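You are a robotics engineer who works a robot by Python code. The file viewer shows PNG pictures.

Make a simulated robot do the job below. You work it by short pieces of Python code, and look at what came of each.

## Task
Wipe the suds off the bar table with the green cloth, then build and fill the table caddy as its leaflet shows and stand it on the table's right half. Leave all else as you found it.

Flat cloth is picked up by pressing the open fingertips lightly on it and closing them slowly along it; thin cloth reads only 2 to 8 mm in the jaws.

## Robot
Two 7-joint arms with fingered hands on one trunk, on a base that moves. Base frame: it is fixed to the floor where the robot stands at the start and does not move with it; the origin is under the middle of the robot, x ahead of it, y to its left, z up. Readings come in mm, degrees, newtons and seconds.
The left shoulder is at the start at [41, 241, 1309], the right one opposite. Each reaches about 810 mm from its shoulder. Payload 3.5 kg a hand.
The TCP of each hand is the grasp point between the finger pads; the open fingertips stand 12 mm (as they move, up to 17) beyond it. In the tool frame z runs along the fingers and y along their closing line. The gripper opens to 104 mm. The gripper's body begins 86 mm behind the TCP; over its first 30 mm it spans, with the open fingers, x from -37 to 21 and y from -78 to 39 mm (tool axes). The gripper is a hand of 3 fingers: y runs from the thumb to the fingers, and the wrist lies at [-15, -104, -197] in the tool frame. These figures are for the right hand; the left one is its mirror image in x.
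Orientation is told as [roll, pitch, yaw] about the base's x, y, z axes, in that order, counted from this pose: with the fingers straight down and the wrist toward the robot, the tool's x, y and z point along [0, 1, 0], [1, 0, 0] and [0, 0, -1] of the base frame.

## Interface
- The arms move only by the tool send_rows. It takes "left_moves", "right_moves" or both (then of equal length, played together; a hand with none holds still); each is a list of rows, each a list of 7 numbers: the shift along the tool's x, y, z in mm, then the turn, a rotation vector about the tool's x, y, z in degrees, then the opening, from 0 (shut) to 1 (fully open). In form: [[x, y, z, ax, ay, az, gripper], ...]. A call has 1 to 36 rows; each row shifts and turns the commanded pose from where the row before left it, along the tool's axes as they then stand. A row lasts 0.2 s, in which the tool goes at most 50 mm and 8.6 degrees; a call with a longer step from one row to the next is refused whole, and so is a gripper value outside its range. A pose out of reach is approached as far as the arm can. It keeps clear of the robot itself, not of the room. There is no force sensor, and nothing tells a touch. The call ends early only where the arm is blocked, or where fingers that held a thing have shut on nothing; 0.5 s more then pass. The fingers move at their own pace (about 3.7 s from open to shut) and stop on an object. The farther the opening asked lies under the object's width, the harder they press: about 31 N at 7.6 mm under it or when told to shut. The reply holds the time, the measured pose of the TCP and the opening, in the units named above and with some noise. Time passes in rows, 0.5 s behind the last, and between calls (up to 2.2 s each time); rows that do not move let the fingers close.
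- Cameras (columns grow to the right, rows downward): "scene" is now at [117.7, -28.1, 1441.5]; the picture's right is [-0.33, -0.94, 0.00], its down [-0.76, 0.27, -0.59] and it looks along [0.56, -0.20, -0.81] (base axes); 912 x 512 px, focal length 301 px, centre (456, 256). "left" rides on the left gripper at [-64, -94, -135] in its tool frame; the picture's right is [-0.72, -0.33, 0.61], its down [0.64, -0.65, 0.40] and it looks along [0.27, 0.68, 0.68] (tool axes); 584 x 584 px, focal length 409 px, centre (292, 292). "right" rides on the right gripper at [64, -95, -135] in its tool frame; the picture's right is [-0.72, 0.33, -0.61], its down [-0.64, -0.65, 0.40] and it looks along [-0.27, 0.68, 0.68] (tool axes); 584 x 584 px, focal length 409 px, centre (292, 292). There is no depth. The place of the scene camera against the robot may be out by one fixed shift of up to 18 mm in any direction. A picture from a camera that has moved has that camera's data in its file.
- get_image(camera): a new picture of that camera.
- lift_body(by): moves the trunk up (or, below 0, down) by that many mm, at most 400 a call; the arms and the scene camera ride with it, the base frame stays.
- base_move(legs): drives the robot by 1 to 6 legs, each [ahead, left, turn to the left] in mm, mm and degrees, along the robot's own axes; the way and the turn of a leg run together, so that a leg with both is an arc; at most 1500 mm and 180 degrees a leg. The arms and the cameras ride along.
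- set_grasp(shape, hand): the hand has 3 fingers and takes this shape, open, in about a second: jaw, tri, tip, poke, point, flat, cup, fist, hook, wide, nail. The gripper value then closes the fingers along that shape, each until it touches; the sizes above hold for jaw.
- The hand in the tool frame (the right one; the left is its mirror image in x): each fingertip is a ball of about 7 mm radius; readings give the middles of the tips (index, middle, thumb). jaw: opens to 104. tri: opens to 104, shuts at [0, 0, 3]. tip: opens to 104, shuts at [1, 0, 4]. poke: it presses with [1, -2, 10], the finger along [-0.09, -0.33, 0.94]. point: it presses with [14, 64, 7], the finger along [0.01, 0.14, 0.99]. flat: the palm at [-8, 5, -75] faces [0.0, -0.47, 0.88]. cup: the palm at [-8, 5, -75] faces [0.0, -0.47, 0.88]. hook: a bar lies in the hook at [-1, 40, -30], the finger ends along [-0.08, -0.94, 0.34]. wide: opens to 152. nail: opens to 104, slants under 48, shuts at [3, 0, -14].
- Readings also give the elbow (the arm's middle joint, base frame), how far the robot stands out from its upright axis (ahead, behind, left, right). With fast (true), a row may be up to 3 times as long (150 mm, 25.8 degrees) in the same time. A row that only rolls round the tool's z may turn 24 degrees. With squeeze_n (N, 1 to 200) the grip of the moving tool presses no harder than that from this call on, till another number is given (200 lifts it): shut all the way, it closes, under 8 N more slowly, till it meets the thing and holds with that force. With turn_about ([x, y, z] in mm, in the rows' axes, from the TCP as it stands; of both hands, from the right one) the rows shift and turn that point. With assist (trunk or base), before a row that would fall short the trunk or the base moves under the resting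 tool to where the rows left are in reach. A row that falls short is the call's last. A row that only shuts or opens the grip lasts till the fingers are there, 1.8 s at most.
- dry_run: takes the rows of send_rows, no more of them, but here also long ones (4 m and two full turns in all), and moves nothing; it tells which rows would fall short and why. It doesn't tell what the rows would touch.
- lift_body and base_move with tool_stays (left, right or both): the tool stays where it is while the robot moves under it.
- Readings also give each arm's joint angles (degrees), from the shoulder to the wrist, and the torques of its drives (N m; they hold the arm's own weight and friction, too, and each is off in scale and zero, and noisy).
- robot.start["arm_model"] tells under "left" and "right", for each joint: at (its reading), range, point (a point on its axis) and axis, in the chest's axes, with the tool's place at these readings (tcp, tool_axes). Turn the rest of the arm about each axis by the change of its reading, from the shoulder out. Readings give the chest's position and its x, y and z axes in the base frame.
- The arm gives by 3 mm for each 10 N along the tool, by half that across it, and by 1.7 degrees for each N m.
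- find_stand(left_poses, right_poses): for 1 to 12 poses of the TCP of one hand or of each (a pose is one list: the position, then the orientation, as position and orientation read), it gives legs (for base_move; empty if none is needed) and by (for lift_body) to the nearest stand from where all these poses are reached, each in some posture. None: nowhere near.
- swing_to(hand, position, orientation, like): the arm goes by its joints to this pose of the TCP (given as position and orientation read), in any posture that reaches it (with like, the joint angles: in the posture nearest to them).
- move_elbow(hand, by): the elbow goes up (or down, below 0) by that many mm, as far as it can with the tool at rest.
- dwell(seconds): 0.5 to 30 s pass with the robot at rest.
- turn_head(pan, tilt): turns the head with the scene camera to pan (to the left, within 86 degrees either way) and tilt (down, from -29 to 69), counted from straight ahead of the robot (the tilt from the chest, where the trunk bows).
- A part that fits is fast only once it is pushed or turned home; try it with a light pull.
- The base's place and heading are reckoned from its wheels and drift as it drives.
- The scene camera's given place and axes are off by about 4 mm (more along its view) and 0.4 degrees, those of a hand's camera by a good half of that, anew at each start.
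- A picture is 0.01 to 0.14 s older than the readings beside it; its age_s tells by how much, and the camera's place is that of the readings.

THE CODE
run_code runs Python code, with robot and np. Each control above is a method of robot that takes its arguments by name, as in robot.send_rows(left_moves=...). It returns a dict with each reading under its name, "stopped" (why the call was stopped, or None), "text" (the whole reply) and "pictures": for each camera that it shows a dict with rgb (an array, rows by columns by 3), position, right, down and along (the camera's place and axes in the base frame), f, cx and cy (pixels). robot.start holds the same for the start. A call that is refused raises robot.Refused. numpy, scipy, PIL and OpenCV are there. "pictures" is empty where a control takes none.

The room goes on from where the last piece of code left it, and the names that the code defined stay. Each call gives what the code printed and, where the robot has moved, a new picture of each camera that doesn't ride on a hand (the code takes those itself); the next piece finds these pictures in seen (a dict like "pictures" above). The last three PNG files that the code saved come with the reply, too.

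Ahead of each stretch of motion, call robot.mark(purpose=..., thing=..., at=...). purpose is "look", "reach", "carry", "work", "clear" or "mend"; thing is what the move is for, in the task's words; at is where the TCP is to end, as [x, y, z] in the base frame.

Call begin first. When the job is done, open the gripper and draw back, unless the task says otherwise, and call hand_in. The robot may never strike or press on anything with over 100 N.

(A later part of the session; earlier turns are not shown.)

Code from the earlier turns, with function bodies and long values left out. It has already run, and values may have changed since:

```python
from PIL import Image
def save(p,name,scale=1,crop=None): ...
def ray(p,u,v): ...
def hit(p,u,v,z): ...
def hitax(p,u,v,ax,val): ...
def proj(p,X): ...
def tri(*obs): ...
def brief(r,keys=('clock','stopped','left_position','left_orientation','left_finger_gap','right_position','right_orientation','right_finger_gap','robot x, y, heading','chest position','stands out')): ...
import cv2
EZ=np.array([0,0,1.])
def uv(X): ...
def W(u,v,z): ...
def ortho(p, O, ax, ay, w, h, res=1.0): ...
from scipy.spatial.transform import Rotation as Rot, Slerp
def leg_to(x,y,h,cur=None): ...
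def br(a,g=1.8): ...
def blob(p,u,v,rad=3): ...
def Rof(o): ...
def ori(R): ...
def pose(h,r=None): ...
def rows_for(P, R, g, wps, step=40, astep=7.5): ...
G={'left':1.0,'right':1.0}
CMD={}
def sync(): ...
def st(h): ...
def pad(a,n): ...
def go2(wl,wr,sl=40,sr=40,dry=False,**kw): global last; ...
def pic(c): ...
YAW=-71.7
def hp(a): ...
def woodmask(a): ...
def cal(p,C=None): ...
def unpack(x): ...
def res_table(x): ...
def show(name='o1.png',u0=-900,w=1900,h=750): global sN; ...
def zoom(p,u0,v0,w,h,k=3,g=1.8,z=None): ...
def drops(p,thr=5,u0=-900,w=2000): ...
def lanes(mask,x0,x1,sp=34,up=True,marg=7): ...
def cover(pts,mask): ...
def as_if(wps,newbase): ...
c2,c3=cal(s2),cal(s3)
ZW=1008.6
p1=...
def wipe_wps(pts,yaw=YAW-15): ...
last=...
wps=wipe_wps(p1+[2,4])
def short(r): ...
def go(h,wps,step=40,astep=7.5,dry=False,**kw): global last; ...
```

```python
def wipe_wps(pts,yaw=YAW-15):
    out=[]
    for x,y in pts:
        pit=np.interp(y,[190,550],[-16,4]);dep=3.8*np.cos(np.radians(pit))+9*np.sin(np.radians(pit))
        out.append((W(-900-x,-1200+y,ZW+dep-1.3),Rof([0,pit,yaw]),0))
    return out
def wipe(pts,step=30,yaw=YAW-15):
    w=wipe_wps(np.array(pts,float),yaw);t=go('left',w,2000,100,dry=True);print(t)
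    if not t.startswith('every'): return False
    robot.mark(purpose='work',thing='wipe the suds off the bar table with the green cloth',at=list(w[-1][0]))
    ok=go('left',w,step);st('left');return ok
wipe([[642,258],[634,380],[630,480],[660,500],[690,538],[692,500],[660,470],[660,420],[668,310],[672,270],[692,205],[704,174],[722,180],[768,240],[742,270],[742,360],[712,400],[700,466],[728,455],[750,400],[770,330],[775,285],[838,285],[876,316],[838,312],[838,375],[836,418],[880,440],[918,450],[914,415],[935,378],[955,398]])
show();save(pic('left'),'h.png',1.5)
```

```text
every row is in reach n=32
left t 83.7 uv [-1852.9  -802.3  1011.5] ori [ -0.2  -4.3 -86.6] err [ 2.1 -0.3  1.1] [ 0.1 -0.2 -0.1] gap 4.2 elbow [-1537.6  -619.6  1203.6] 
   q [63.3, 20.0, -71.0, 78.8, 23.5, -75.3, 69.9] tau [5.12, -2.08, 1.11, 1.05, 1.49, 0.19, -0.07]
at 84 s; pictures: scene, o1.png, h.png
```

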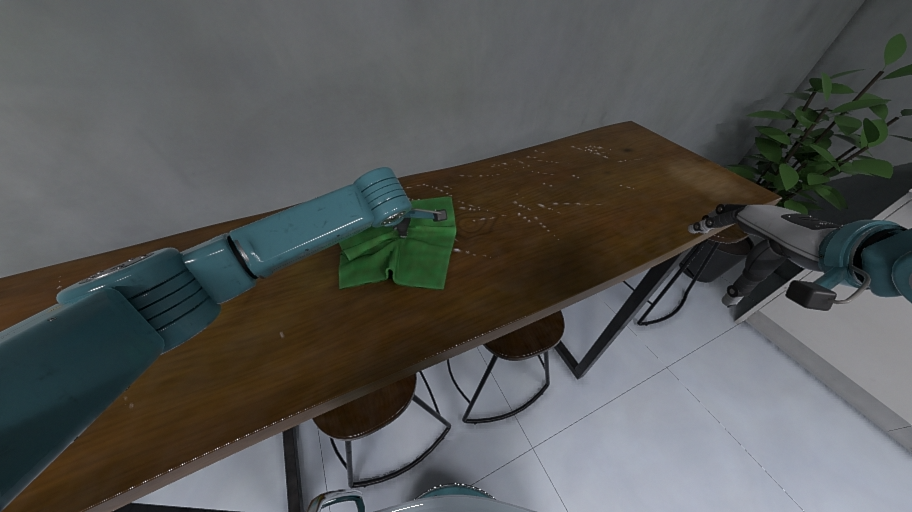

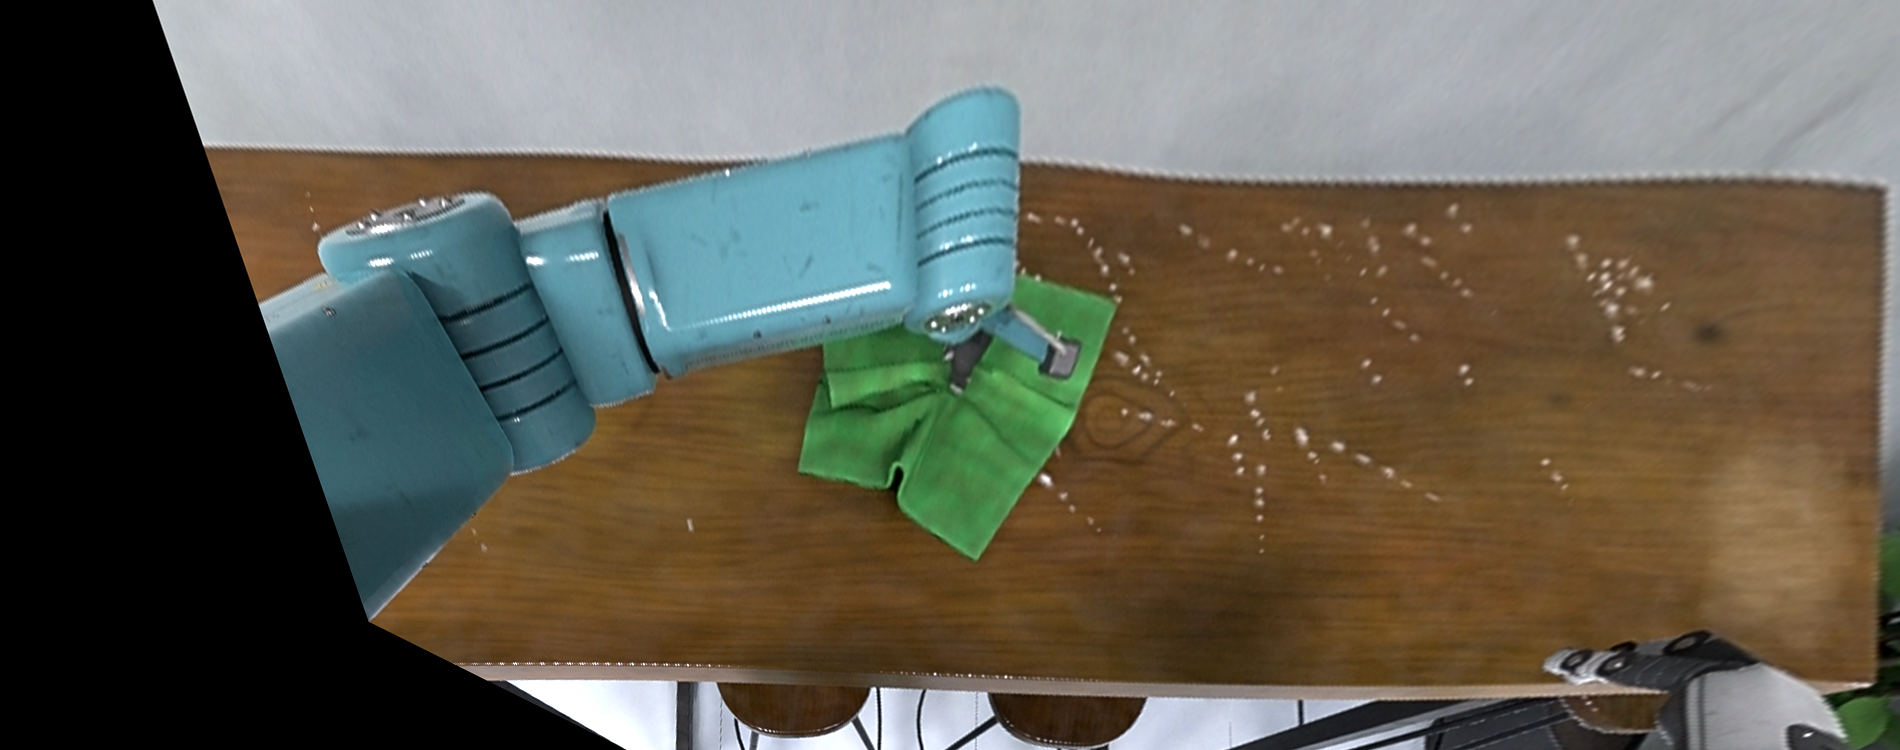

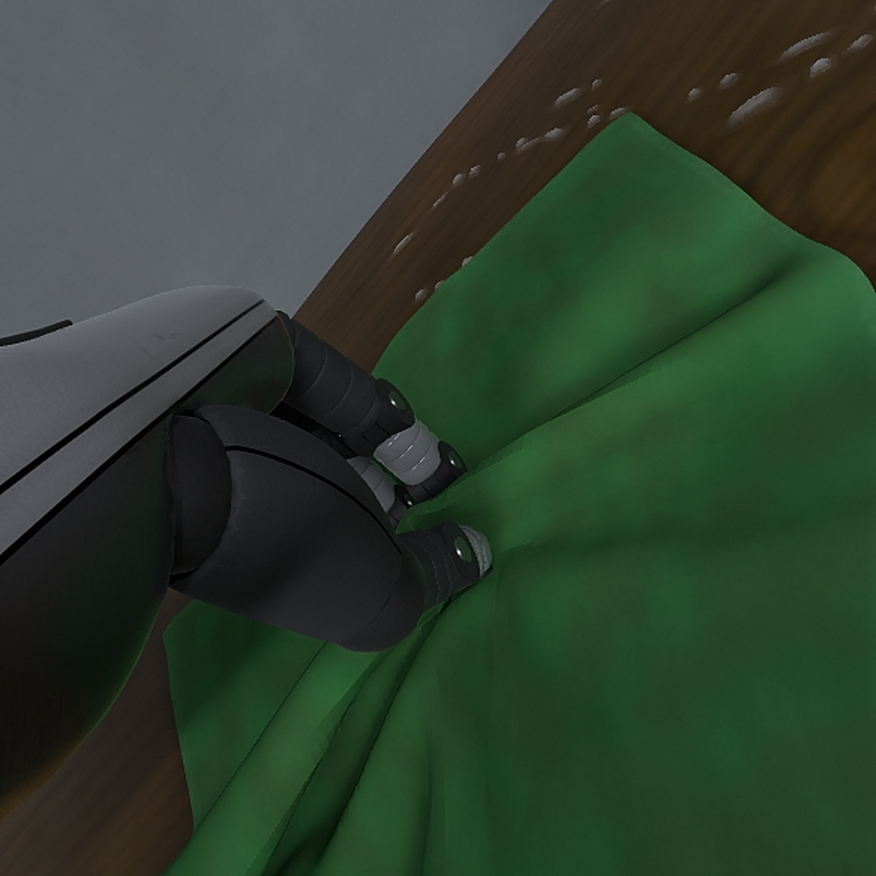

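```python
print('pot',uv(hit(c3,413,232,0)),'counter',uv(hit(c3,440,236,0)),uv(hit(cal(sN),737,320,0)),'leaf',[uv(hit(cal(sN),752,116,z)) for z in (900,1000,1100)])
zc=CMD['left'][0][2]
nb=[*W(-2230,-190,0)[:2],YAW-26]
robot.mark(purpose='work',thing='wipe the suds off the bar table with the green cloth',at=list(CMD['left'][0]))
last=robot.base_move(legs=[leg_to(*nb)],tool_stays='left');brief(last);st('left')
sync();show();s8=sN
```

```text
pot [-3604.3  -796.8     0. ] counter [-3519.6  -442.7     0. ] [-3519.6  -398.4     0. ] leaf [array([-3524.7,  -953.1,   900. ]), array([-3212.2,  -842.5,  1000. ]), array([-2899.7,  -731.8,  1100. ])]
clock 96.0
stopped None
left_position [-1542.6, -1336.9, 1011.0]
left_orientation [0.0, -4.3, -87.2]
left_finger_gap 4.2
right_position [-2517.6, -1223.1, 1139.2]
right_orientation [-0.1, -15.1, -98.6]
right_finger_gap 103.8
robot x, y, heading [-2080.3, -869.9, -98.2]
chest position [-2088.2, -884.4, 1340.1]
stands out [482.0, 240.0, 644.0, 564.0]
left t 96.0 uv [-1884.4  -784.9  1011. ] ori [  0.   -4.3 -87.2] err [-29.4  17.1   0.6] [ 0.1 -0.   0.5] gap 4.2 elbow [-1783.3  -450.1  1355.4] 
   q [35.2, 97.1, -67.5, 91.6, 82.5, -14.6, 17.1] tau [-1.18, 4.73, 0.58, 1.67, 0.23, -1.06, -0.13]
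at 96 s; pictures: scene, o1.png
```

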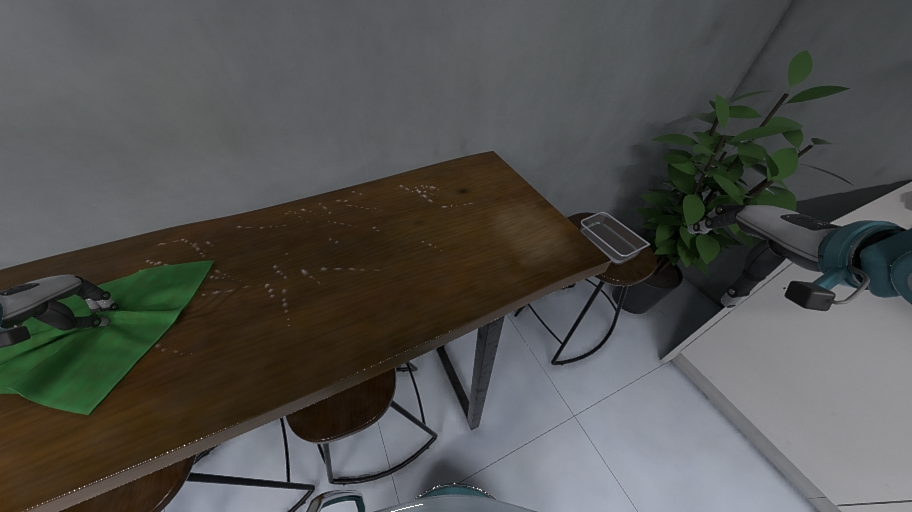

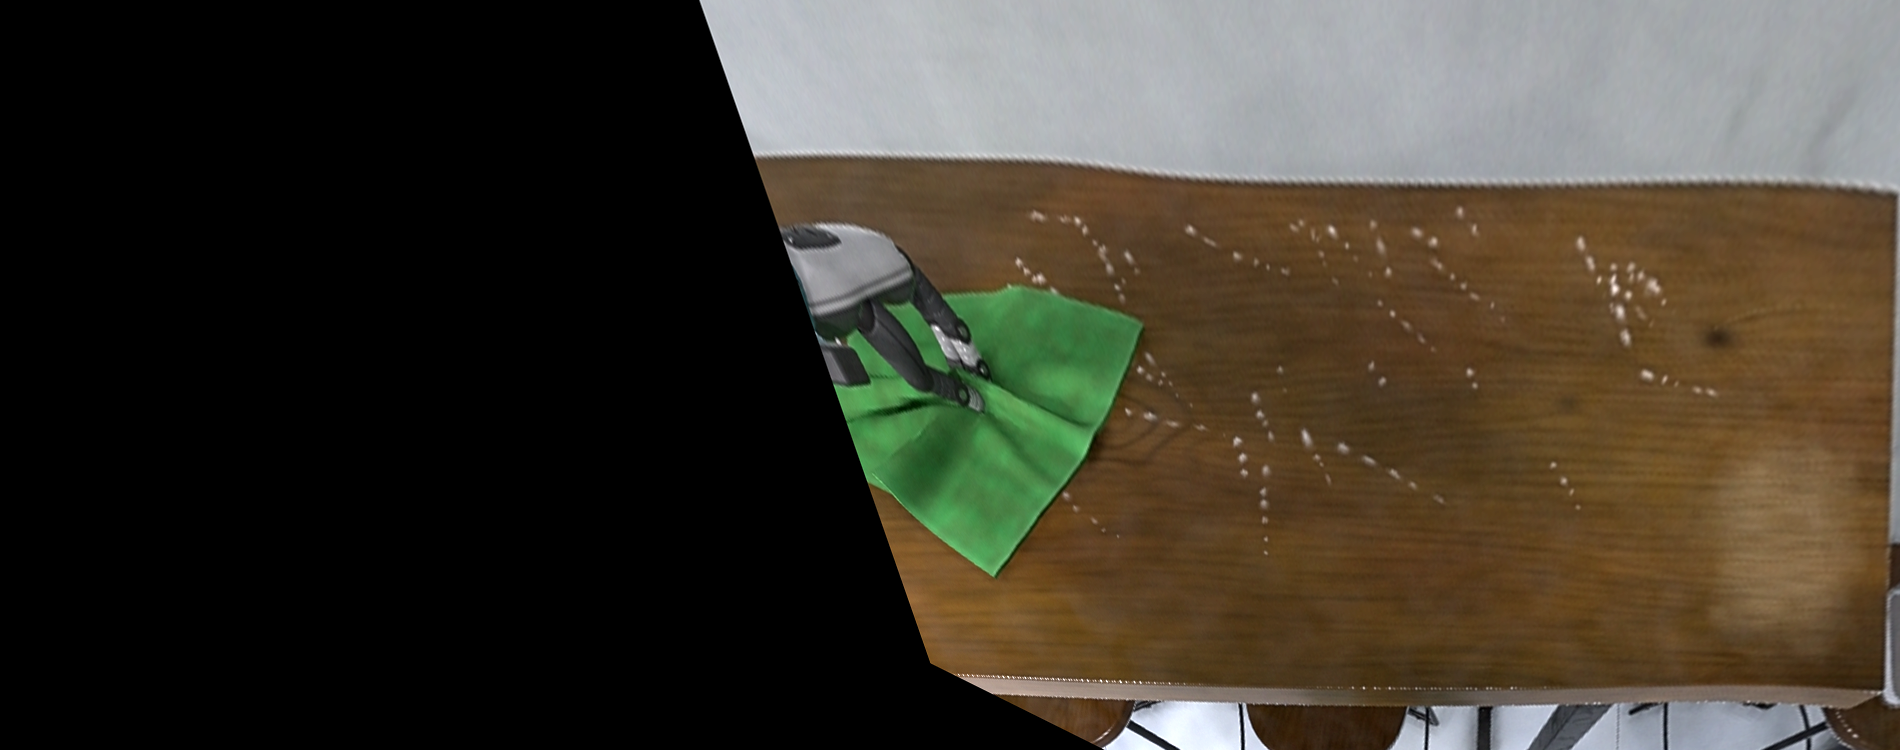

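```python
p2=[[995,425],[1024,482],[1050,484],[1130,554],[1068,464],[1026,336],[1080,328],[998,268],[1020,217],[1082,221],[1124,258],[1122,305],[1139,366],[1200,413],[1112,412],[1232,440],[1252,484],[1266,574],[1272,440],[1252,396],[1286,392],[1282,355],[1296,280],[1176,227],[1288,226],[1322,230],[1338,298]]
wipe(p2)
show();save(pic('left'),'h.png',1.5)
```

```text
left hand would fall short: row 9 (row 9: the arm is stretched; short by 7.0 mm and 0.0 degrees; another posture of the arm reaches the last pose; with assist the robot looks for a place from which the rows are in reach) n=27
at 97 s; pictures: scene, o1.png, h.png
```

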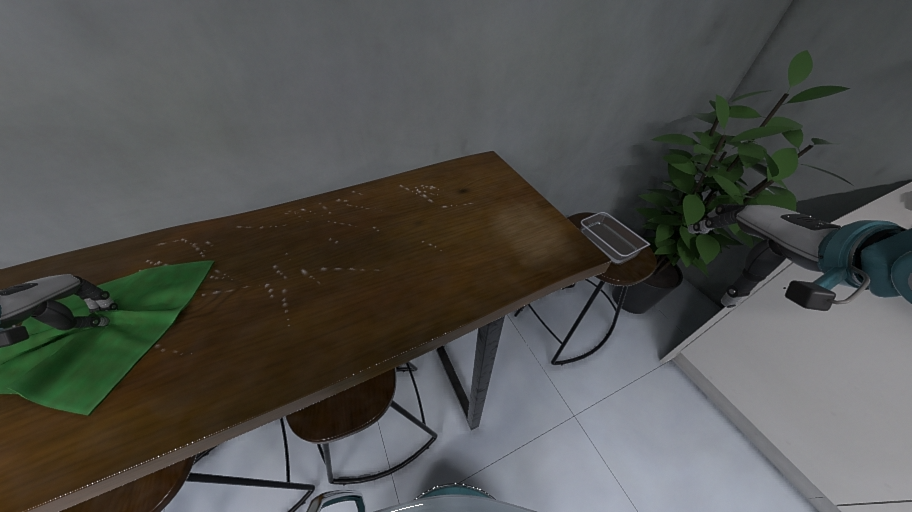

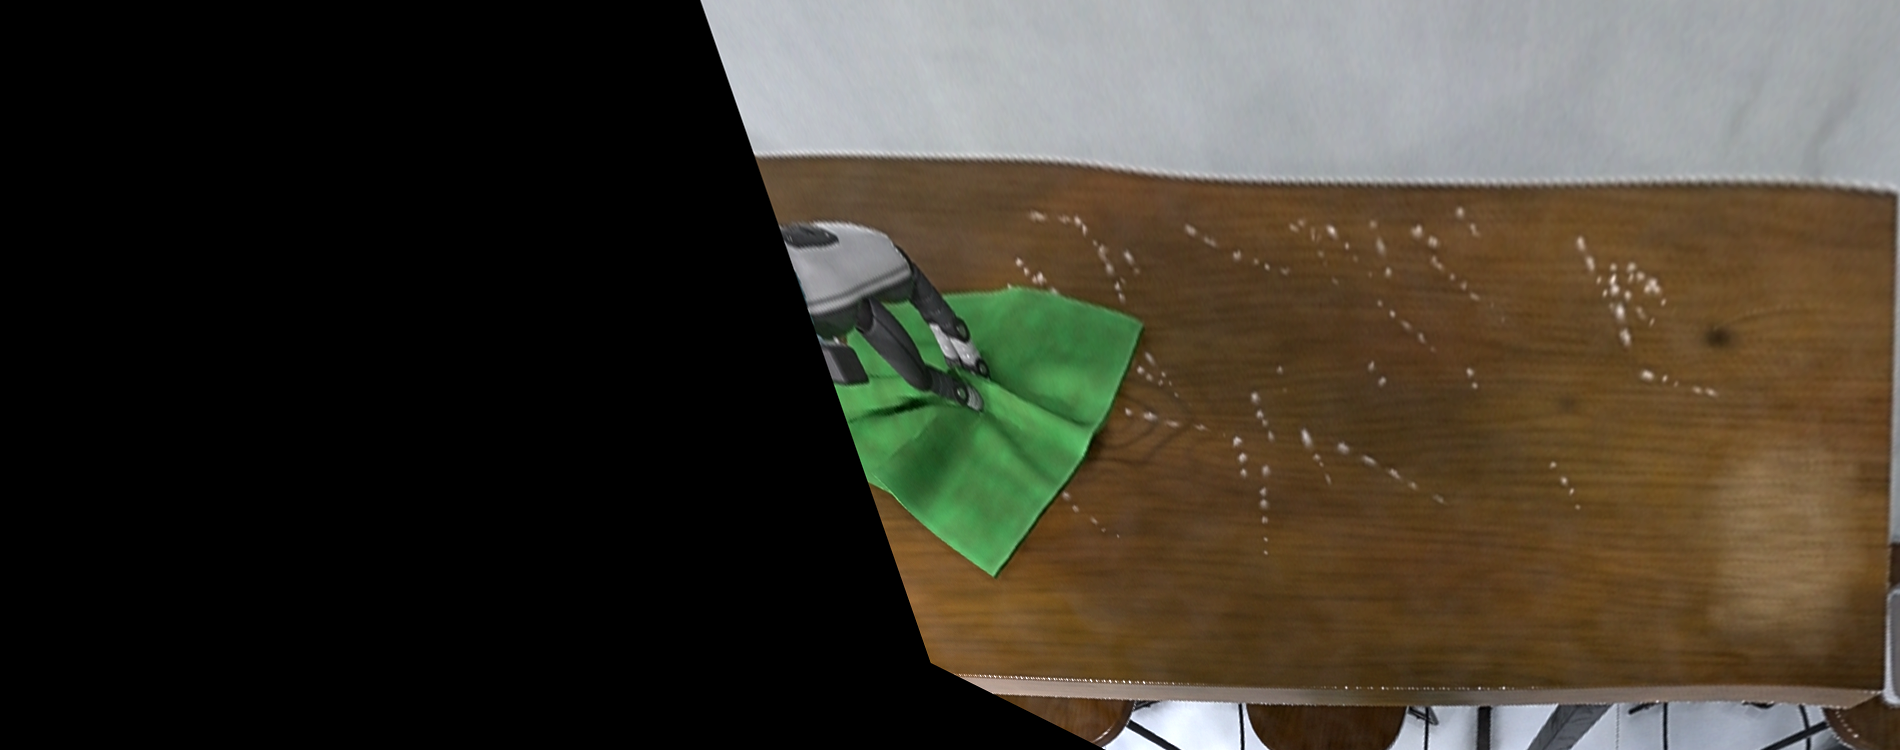

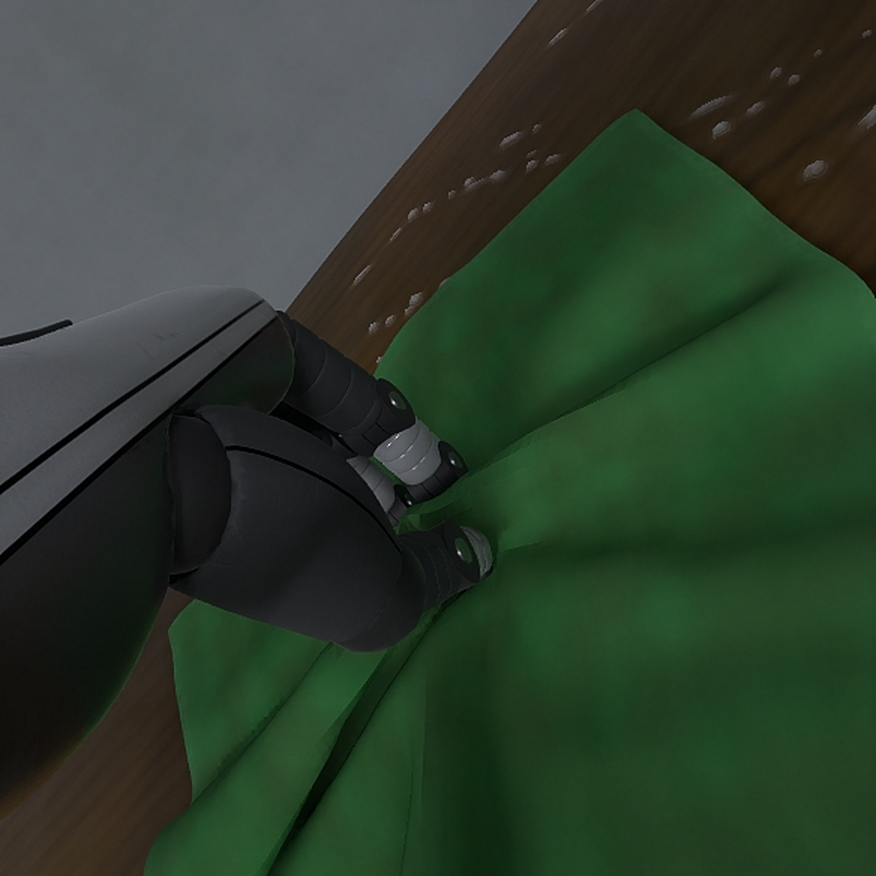

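```python
def shoulder(h='left'):
    A=np.array(last['chest axes']);return np.array(last['chest position'])+20*A[0]+(240.5 if h=='left' else -240.5)*A[1]
def wipe_wps(pts,yaw=None):
    out=[];S=uv(shoulder())
    for x,y in pts:
        du,dv=-900-x-S[0],S[1]-(-1200+y);d=np.hypot(du,dv)
        pit=np.interp(d,[310,690],[3,-21]);dep=3.8*np.cos(np.radians(pit))+8*np.sin(np.radians(pit))
        out.append((W(-900-x,-1200+y,ZW+dep-1.5),Rof([0,pit,YAW-6+du*0.05]),0))
    return out
wipe(p2)
show();save(pic('left'),'h.png',1.5)
```

```text
every row is in reach n=27
left t 114.5 uv [-2234.1  -903.6  1009. ] ori [  0.1 -16.9 -86.6] err [ 3.9 -1.6  0.5] [-0.3  0.2 -0.3] gap 3.8 elbow [-1966.9  -582.7  1230.5] 
   q [62.1, 45.4, -73.7, 75.9, 22.2, -44.8, 66.2] tau [10.96, 2.37, 4.67, 1.31, 0.07, 0.08, -0.06]
at 115 s; pictures: scene, o1.png, h.png
```

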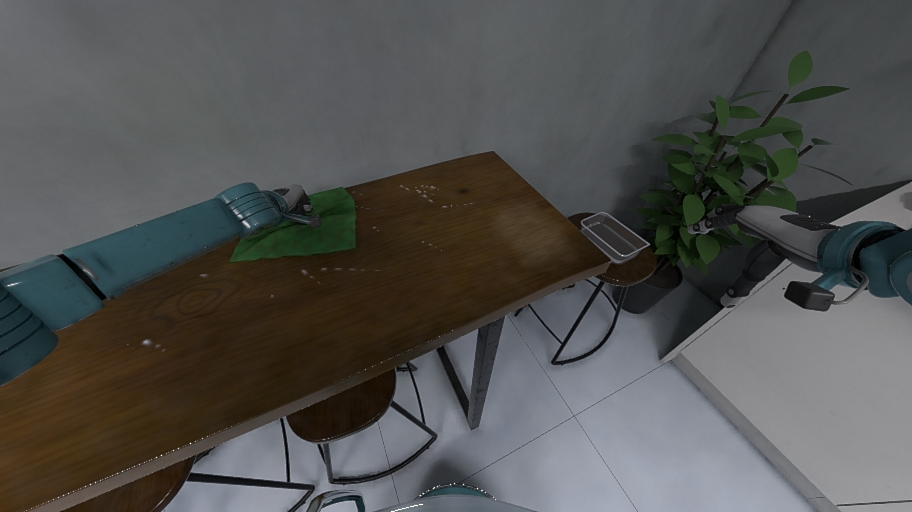

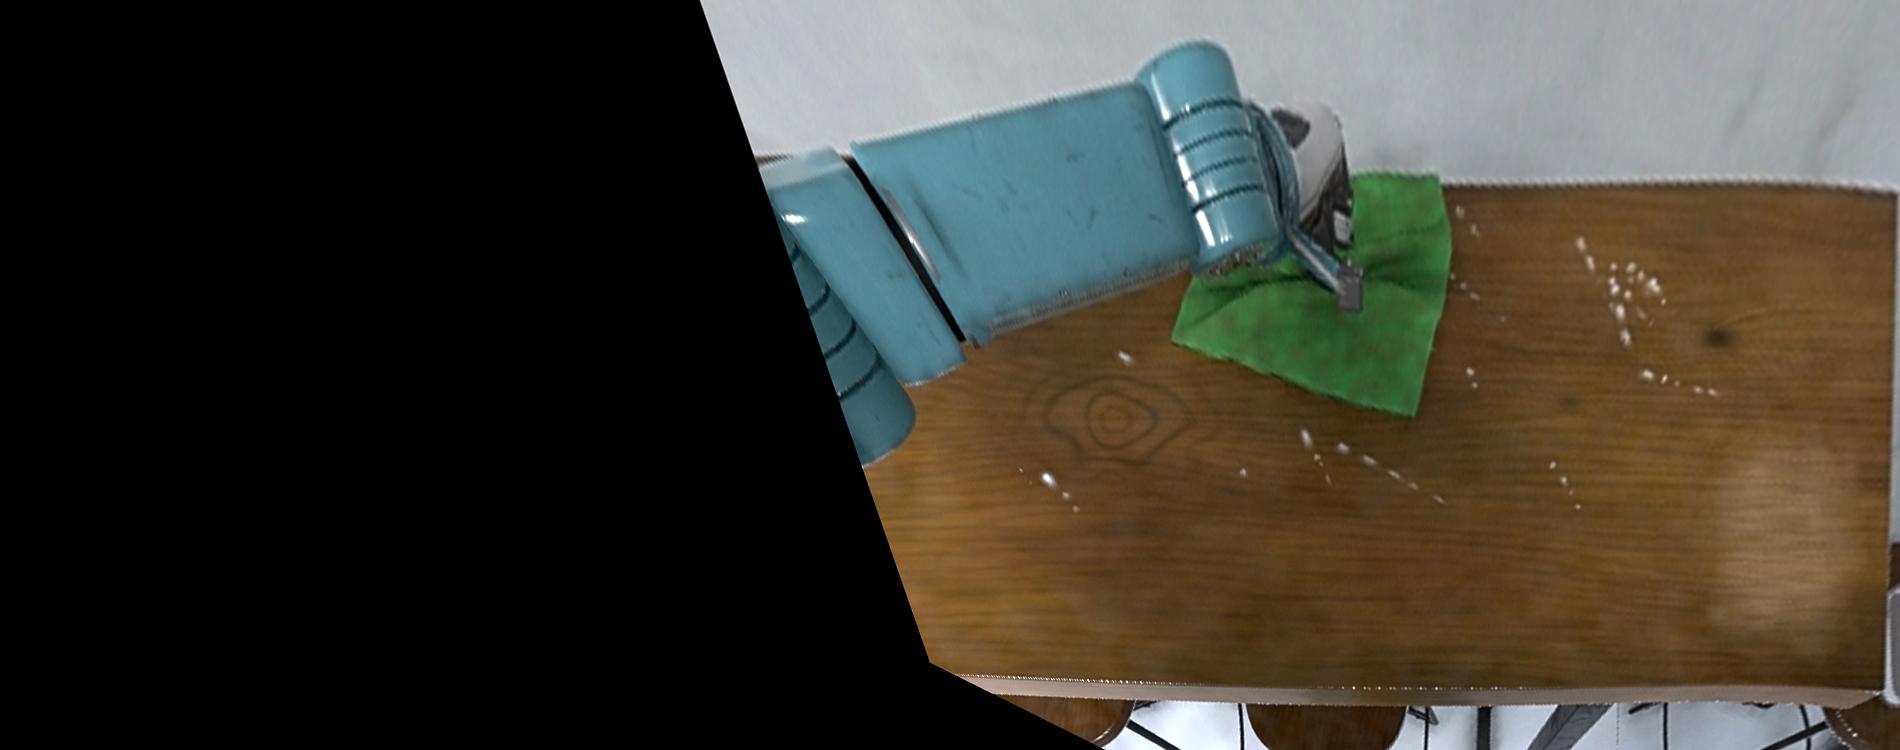

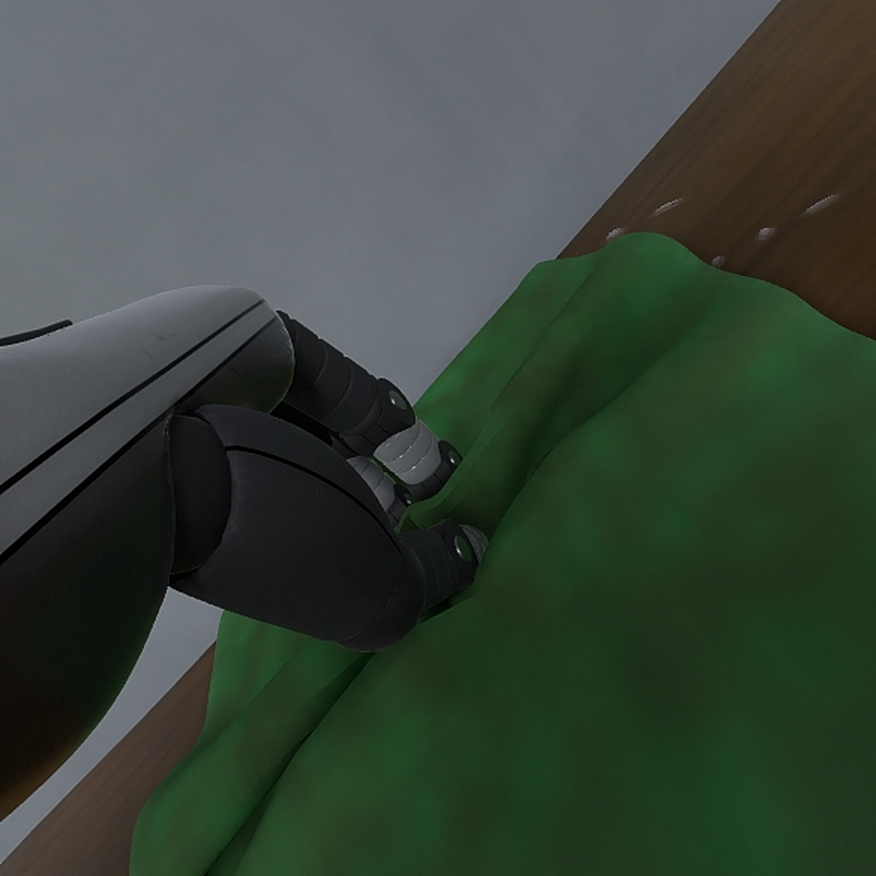

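```python
def wipe(pts,step=28,dry=False):
    pts=np.array(pts,float);t=go('left',wipe_wps(pts),2000,100,dry=True);print(t)
    if dry or not t.startswith('every'): return False
    c=uv(CMD['left'][0]);q=np.array([-900-c[0],c[1]+1200]);D=[];pull=[]
    for p in pts:
        L=np.linalg.norm(p-q);n=int(np.ceil(L/step))
        for i in range(n): D.append(q+(p-q)*(i+1)/n);pull.append((p-q)[1]/L)
        q=p
    pull=np.array(pull);pull=np.maximum(pull,np.r_[pull[1:],0])
    w=[(P-EZ*np.interp(k,[-1,0,0.6],[0,1.2,2.6]),R,g) for (P,R,g),k in zip(wipe_wps(D),pull)]
    robot.mark(purpose='work',thing='wipe the suds off the bar table with the green cloth',at=list(w[-1][0]))
    ok=go('left',w,45);st('left');return ok
def shift_base(nb):
    global last
    z=CMD['left'][0][2]
    last=robot.base_move(legs=[leg_to(*nb)],tool_stays='left');print(last['stopped'],last['robot x, y, heading'],uv([*last['robot x, y, heading'][:2],0]));st('left')
    sync();CMD['left'][0][2]=z
if wipe([[1368,362],[1388,394],[1296,432],[1334,498],[1338,450],[1456,512]]):
    show('o2.png')
    shift_base([*W(-2610,-195,0)[:2],YAW-26])
    last=robot.turn_head(pan=28,tilt=48)
    show()
```

```text
every row is in reach n=6
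left t 121.4 uv [-2353.   -691.2  1010.7] ori [  0.1  -8.4 -92.4] err [ 3.  -3.2  3.2] [-0.4  0.2 -0.4] gap 3.8 elbow [-2015.3  -575.7  1197.1] 
   q [58.1, 35.8, -76.7, 108.8, 17.1, -80.6, 78.5] tau [7.04, -0.1, 2.88, 1.82, 0.67, 0.35, 0.01]
None [-2423.9, -1000.6, -97.7] [-2615.5  -188.9     0. ]
left t 129.5 uv [-2355.3  -690.4  1011.1] ori [  0.1  -8.6 -92.6] err [ 0.7 -2.4  3.6] [-0.6  0.1 -0.3] gap 3.7 elbow [-2132.8  -438.5  1377.8] 
   q [43.9, 103.8, -85.1, 127.7, 1.8, -27.8, 93.2] tau [-0.46, 6.31, 0.92, 0.43, 0.33, 0.11, -0.17]
at 131 s; pictures: scene, o2.png, o1.png
```

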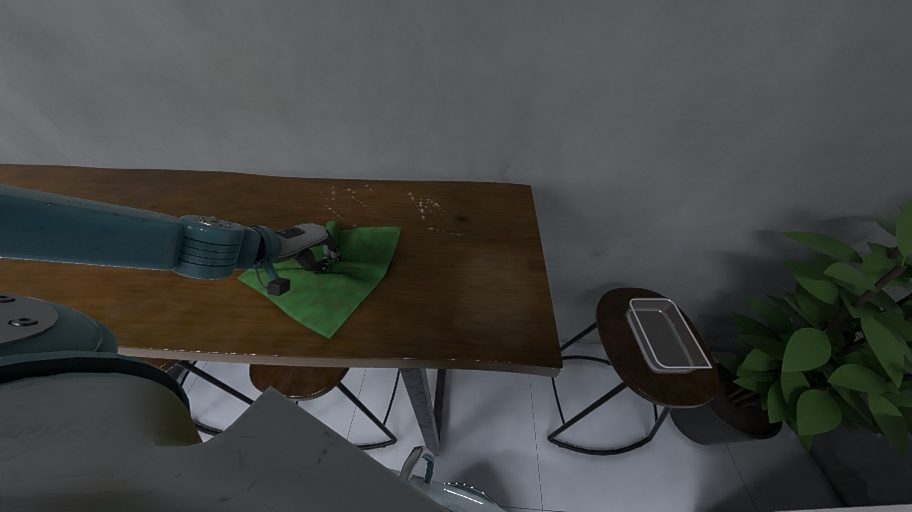

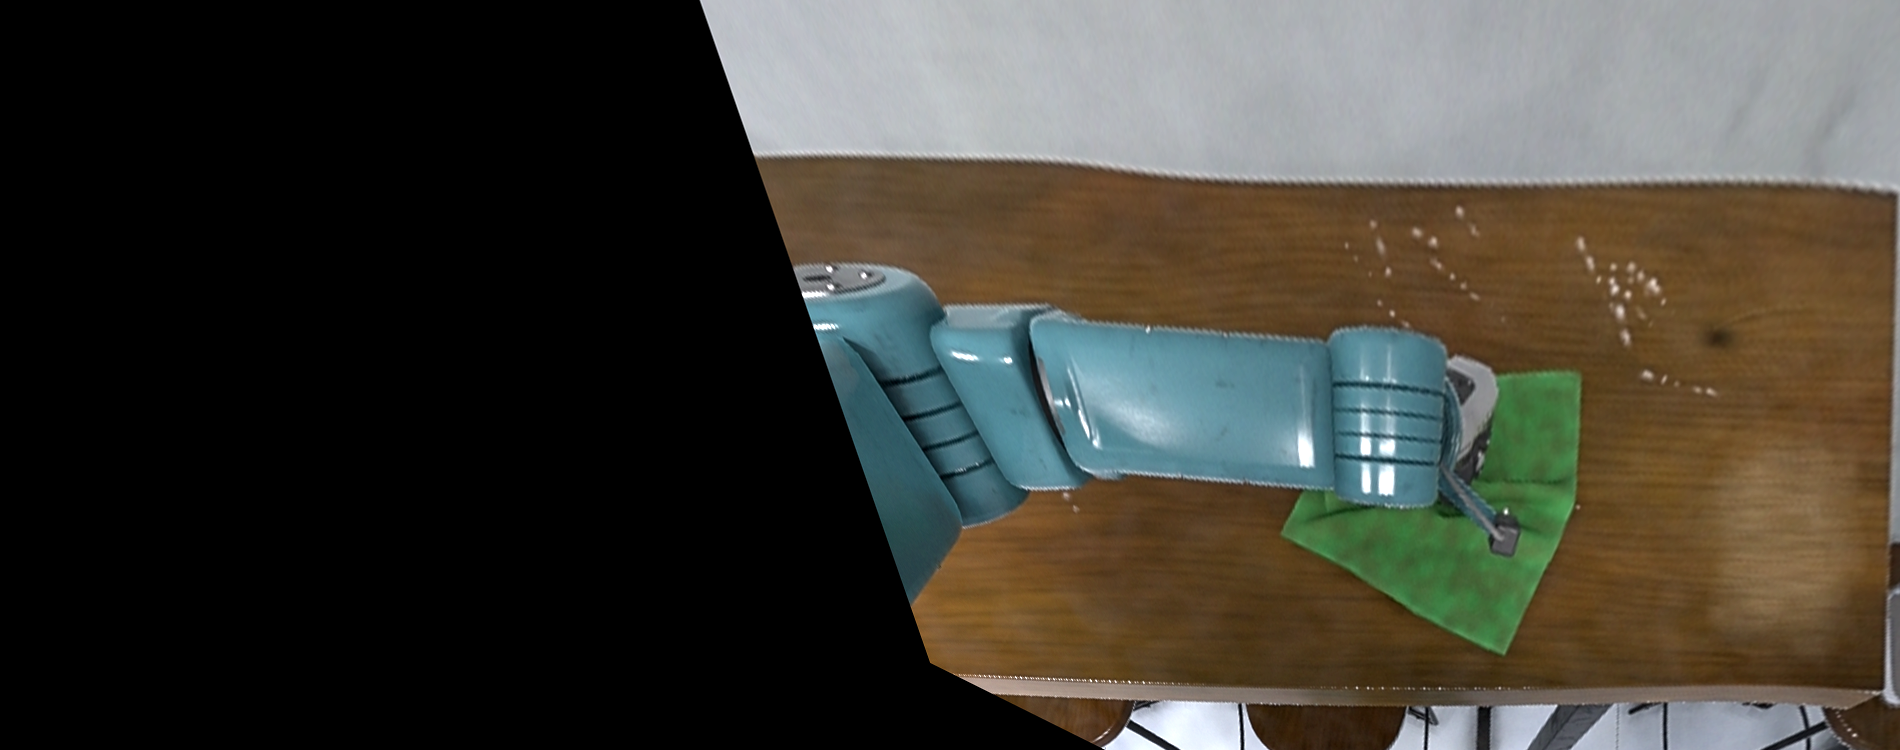

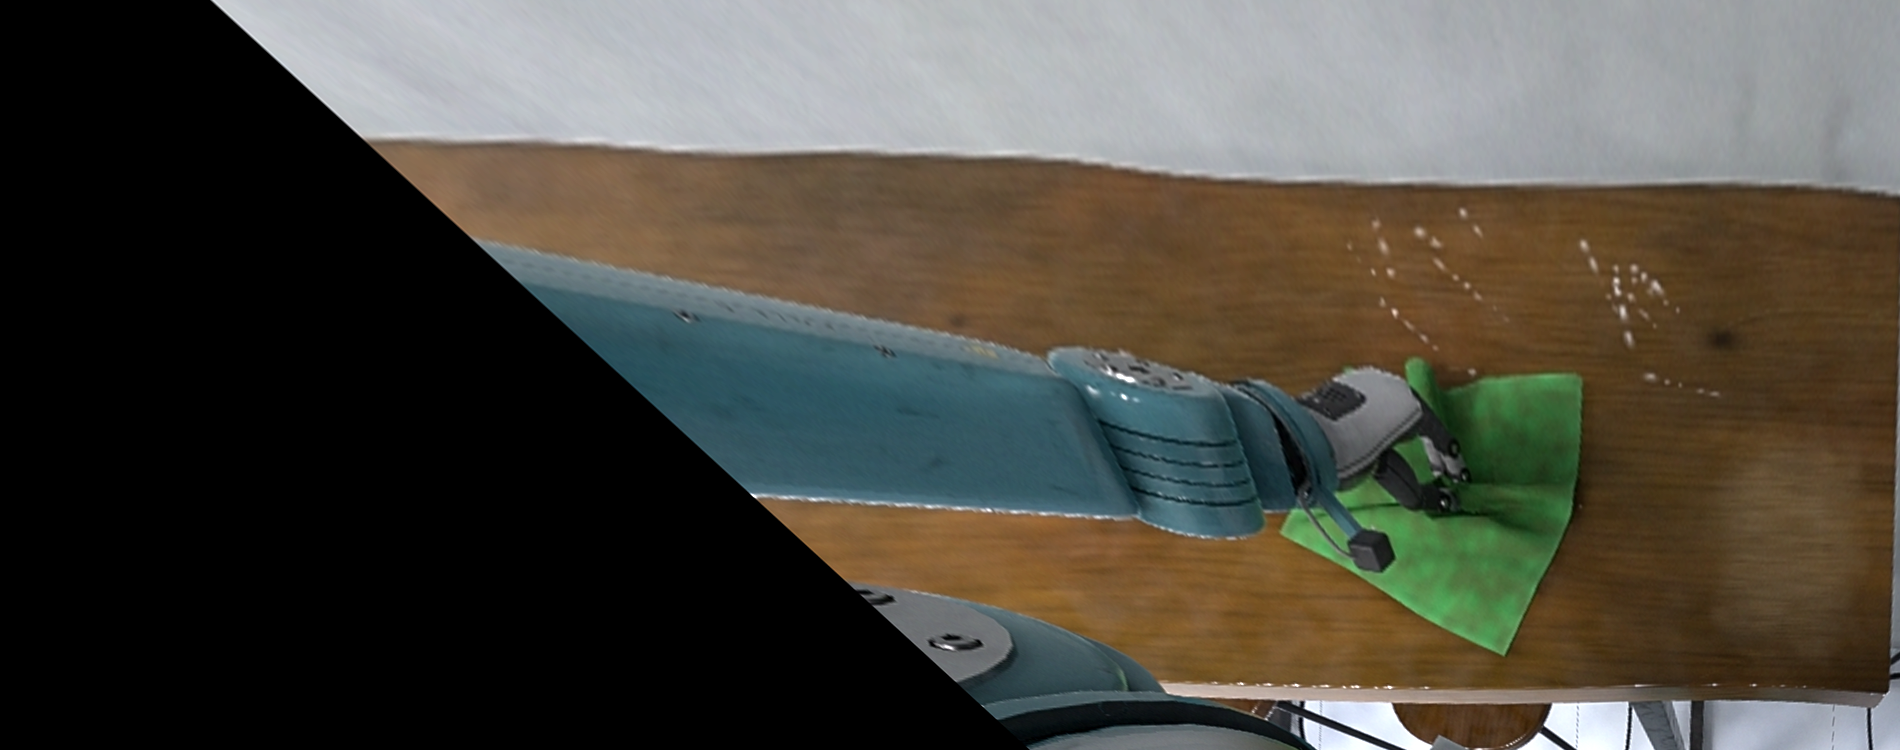

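```python
AM=robot.start['arm_model']
def fk(h,q):
    m=AM[h];R=np.eye(3);t=np.zeros(3);Ps=[];As=[]
    for i in range(7):
        p=R@np.array(m['point'][i])+t;a=R@np.array(m['axis'][i]);a/=np.linalg.norm(a);Ps.append(p);As.append(a)
        d=Rot.from_rotvec(a*np.radians(q[i]-m['at'][i])).as_matrix();R=d@R;t=d@(t-p)+p
    return np.array(Ps),np.array(As),R@np.array(m['tcp'])+t,R@np.array(m['tool_axes']).T
def Ygrav(h,q,pitch=0.045):
    Ps,As,T,R=fk(h,q);up=np.array([-pitch,0,1.]);Y=np.zeros((7,6))
    def col(c,k): return np.array([np.cross((c-Ps[i])/1000,up*9.81)@As[i] if i<=k else 0 for i in range(7)])
    Y[:,0]=col((Ps[1]+Ps[3])/2,2);Y[:,1]=col((Ps[3]+Ps[5])/2,4);Y[:,2]=col(Ps[5],5)
    c=T+R@[0,-30,-110];Y[:,3]=col(c,6);Y[:,4]=col(c+R[:,0]*100,6)-Y[:,3];Y[:,5]=col(c+R[:,1]*100,6)-Y[:,3]
    return Y
FREE=[('left',[59.3,-5.9,-39.9,84.6,7.9,-102.8,41.5],[14.12,-2.36,3.47,4.1,-.38,.5,-.01]),
('left',[24.9,41.0,-16.4,129.4,34.0,-99.4,36.1],[9.37,4.4,4.31,2.46,-0.35,0.45,-0.02]),
('left',[25.7,42.0,-16.1,132.1,34.4,-100.3,37.7],[7.97,4.83,4.09,2.22,-0.39,0.63,-0.04]),
('left',[11.8,42.7,-17.5,127.8,26.0,-84.3,36.0],[6.61,5.45,4.83,3.8,-0.31,0.57,0.06]),
('right',[-33.0,44.4,22.9,142.8,36.1,-71.1,24.3],[0.87,6.1,3.6,2.87,-0.15,0.61,0.08]),
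('right',[-3.8,53.1,17.4,133.7,43.7,-75.7,26.1],[4.27,8.26,4.63,2.1,-0.32,0.85,0.12]),
('right',[-5.6,52.7,21.0,135.9,44.5,-75.8,25.8],[4.0,7.95,4.55,2.05,-0.3,0.85,0.07])]
def fitg():
    global TG
    w=np.array([1/.6]*4+[1/.1]*3)
    A=np.vstack([Ygrav(h,q)*w[:,None] for h,q,t in FREE]+[np.eye(6)/2]);b=np.concatenate([np.array(t)*w for h,q,t in FREE]+[np.array([2,1,.3,.8,0,0])/2])
    TG=np.linalg.lstsq(A,b,rcond=None)[0]
fitg();print(TG.round(2))
for h,q,t in FREE: print(np.round(t-Ygrav(h,q)@TG,2).tolist())
def force(h,q=None,t=None):
    q=q or last[h+'_joint angles'];t=t or last[h+'_joint torques'];C=np.array(last['chest axes']).T
    Ps,As,T,R=fk(h,q);J=np.cross(As,(T-Ps)/1000);w=np.array([1/.7]*4+[1/.15]*3)
    F=-np.linalg.lstsq(J*w[:,None],(t-Ygrav(h,q,-C[2,0])@TG)*w,rcond=None)[0]
    return uv(C@F)
print('now',force('left'))
print(force('left',[58.1,35.8,-76.7,108.8,17.1,-80.6,78.5],[7.04,-0.1,2.88,1.82,0.67,0.35,0.01]),force('left',[62.1,45.4,-73.7,75.9,22.2,-44.8,66.2],[10.96,2.37,4.67,1.31,0.07,0.08,-0.06]),force('left',[51.7,69.1,-66.5,86.6,38.8,-34.2,52.3],[1.55,4.14,0.7,-1.97,0.04,-0.93,-0.18]),force('left',[35.2,97.1,-67.5,91.6,82.5,-14.6,17.1],[-1.18,4.73,0.58,1.67,0.23,-1.06,-0.13]),force('left',[63.3,20.0,-71.0,78.8,23.5,-75.3,69.9],[5.12,-2.08,1.11,1.05,1.49,0.19,-0.07]))
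```

```text
[ 5.  -0.1  1.   0.8  0.   0.1]
[0.24, 0.48, 0.59, 0.36, 0.03, -0.05, -0.06]
[0.99, -0.42, 0.31, -0.28, -0.01, -0.11, -0.07]
[-0.3, -0.02, 0.1, -0.31, -0.01, 0.06, -0.09]
[-0.31, 0.08, 0.78, 0.26, 0.04, -0.01, 0.01]
[-0.14, 0.16, -0.14, -0.57, -0.01, -0.06, -0.01]
[-0.72, 0.02, 0.08, -0.19, -0.08, 0.09, 0.0]
[-0.68, -0.27, 0.12, -0.11, -0.05, 0.07, -0.05]
now [1.1 1.5 3.5]
[ 1.8 -1.9  8.7] [-0.3 -2.3  3. ] [ 0.5  7.6 19.6] [ 3.  -1.3 15.9] [ 3.4 -2.1 15.9]
at 131 s; pictures: none, as the robot has not moved
```

```python
ZW=1007.8
wipe([[1592,524],[1552,462],[1638,378],[1734,402],[1688,315],[1658,272],[1632,262],[1650,335],[1630,362],[1613,290],[1578,234],[1486,242],[1460,211],[1410,228],[1520,334],[1480,402],[1470,372],[1438,352],[1380,305],[1390,270],[1372,215],[1342,240],[1372,294]])
print(force('left'));show();save(pic('left'),'h.png',1.5)
```

```text
every row is in reach n=23
left t 146.0 uv [-2271.4  -908.   1010.5] ori [  0.1 -14.8 -70.6] err [ 0.6 -2.   5.2] [-0.   0.1 -0. ] gap 3.2 elbow [-2178.6  -516.3  1288.9] 
   q [45.3, 80.3, -67.0, 80.4, 33.7, -26.4, 66.9] tau [6.77, 7.48, 5.02, -0.23, -0.02, 0.11, -0.02]
[0.3 1.8 4.5]
at 147 s; pictures: scene, o1.png, h.png
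```

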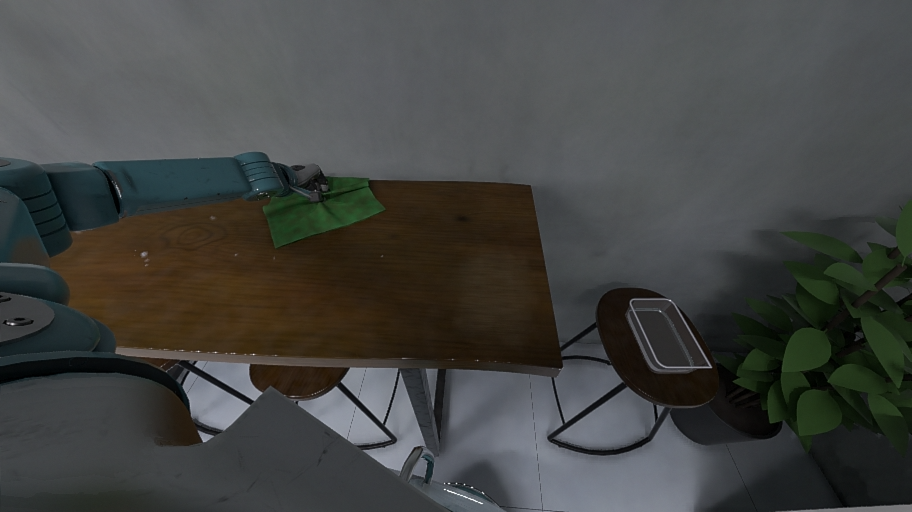

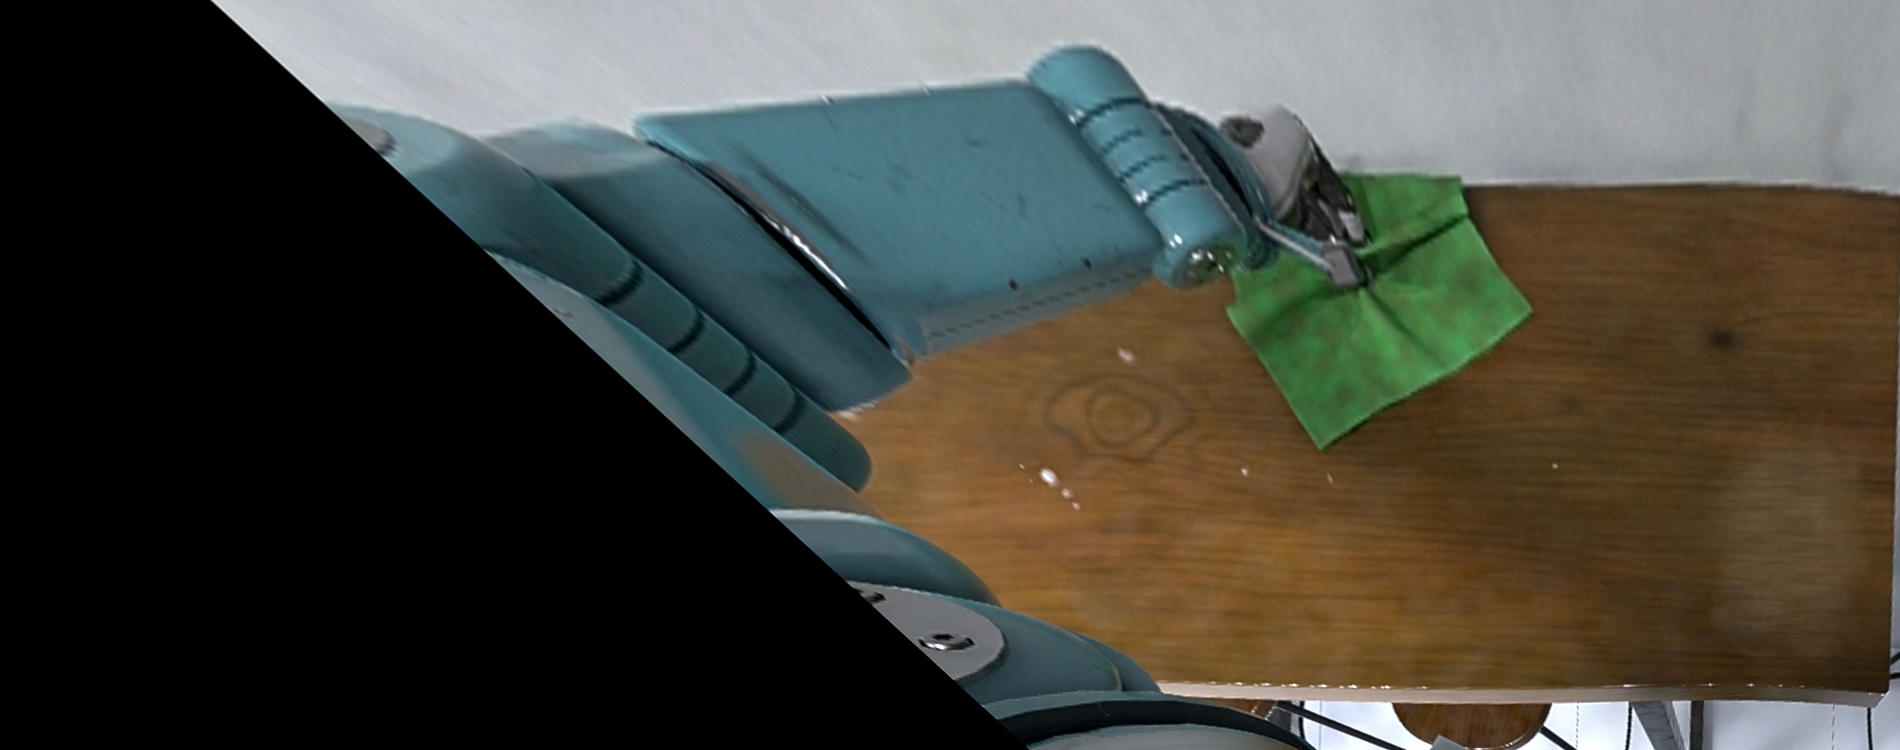

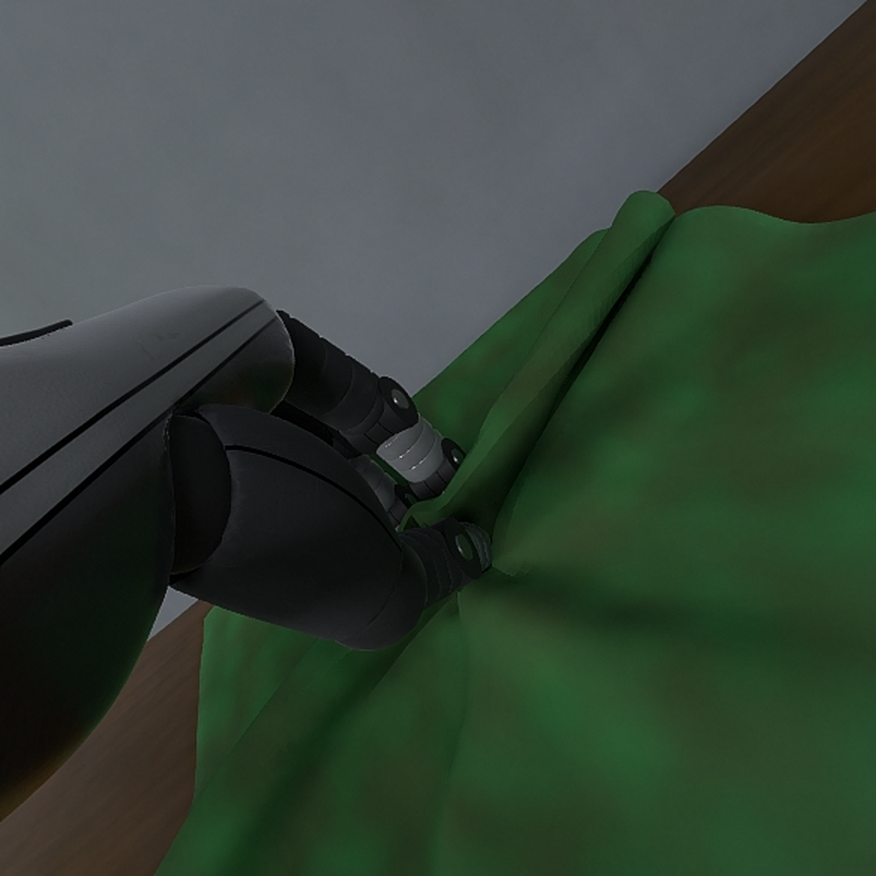

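```python
def avg(c='scene',n=6):
    p=pic(c);a=p['rgb'].astype(np.float32)
    for i in range(n-1): a+=robot.get_image(camera=c)['pictures'][c]['rgb']
    q=dict(p);q['rgb']=a/n;return q
def look(x0,w=950,name='c.png',p=None):
    global sA
    sA=p or avg()
    im=zoom(sA,-900-x0,-1200+130,w,560,2,2.0)
    for x in range((x0//100+1)*100,x0+w,100): cv2.putText(im,'|%d'%x,((x-x0)*2-3,20),0,0.6,(255,0,0),1)
    for y in range(200,700,100): cv2.putText(im,'-%d'%y,(0,(y-130)*2+5),0,0.6,(255,255,0),1)
    Image.fromarray(im).save(name)
look(970)
```

```text
at 149 s; pictures: c.png
```

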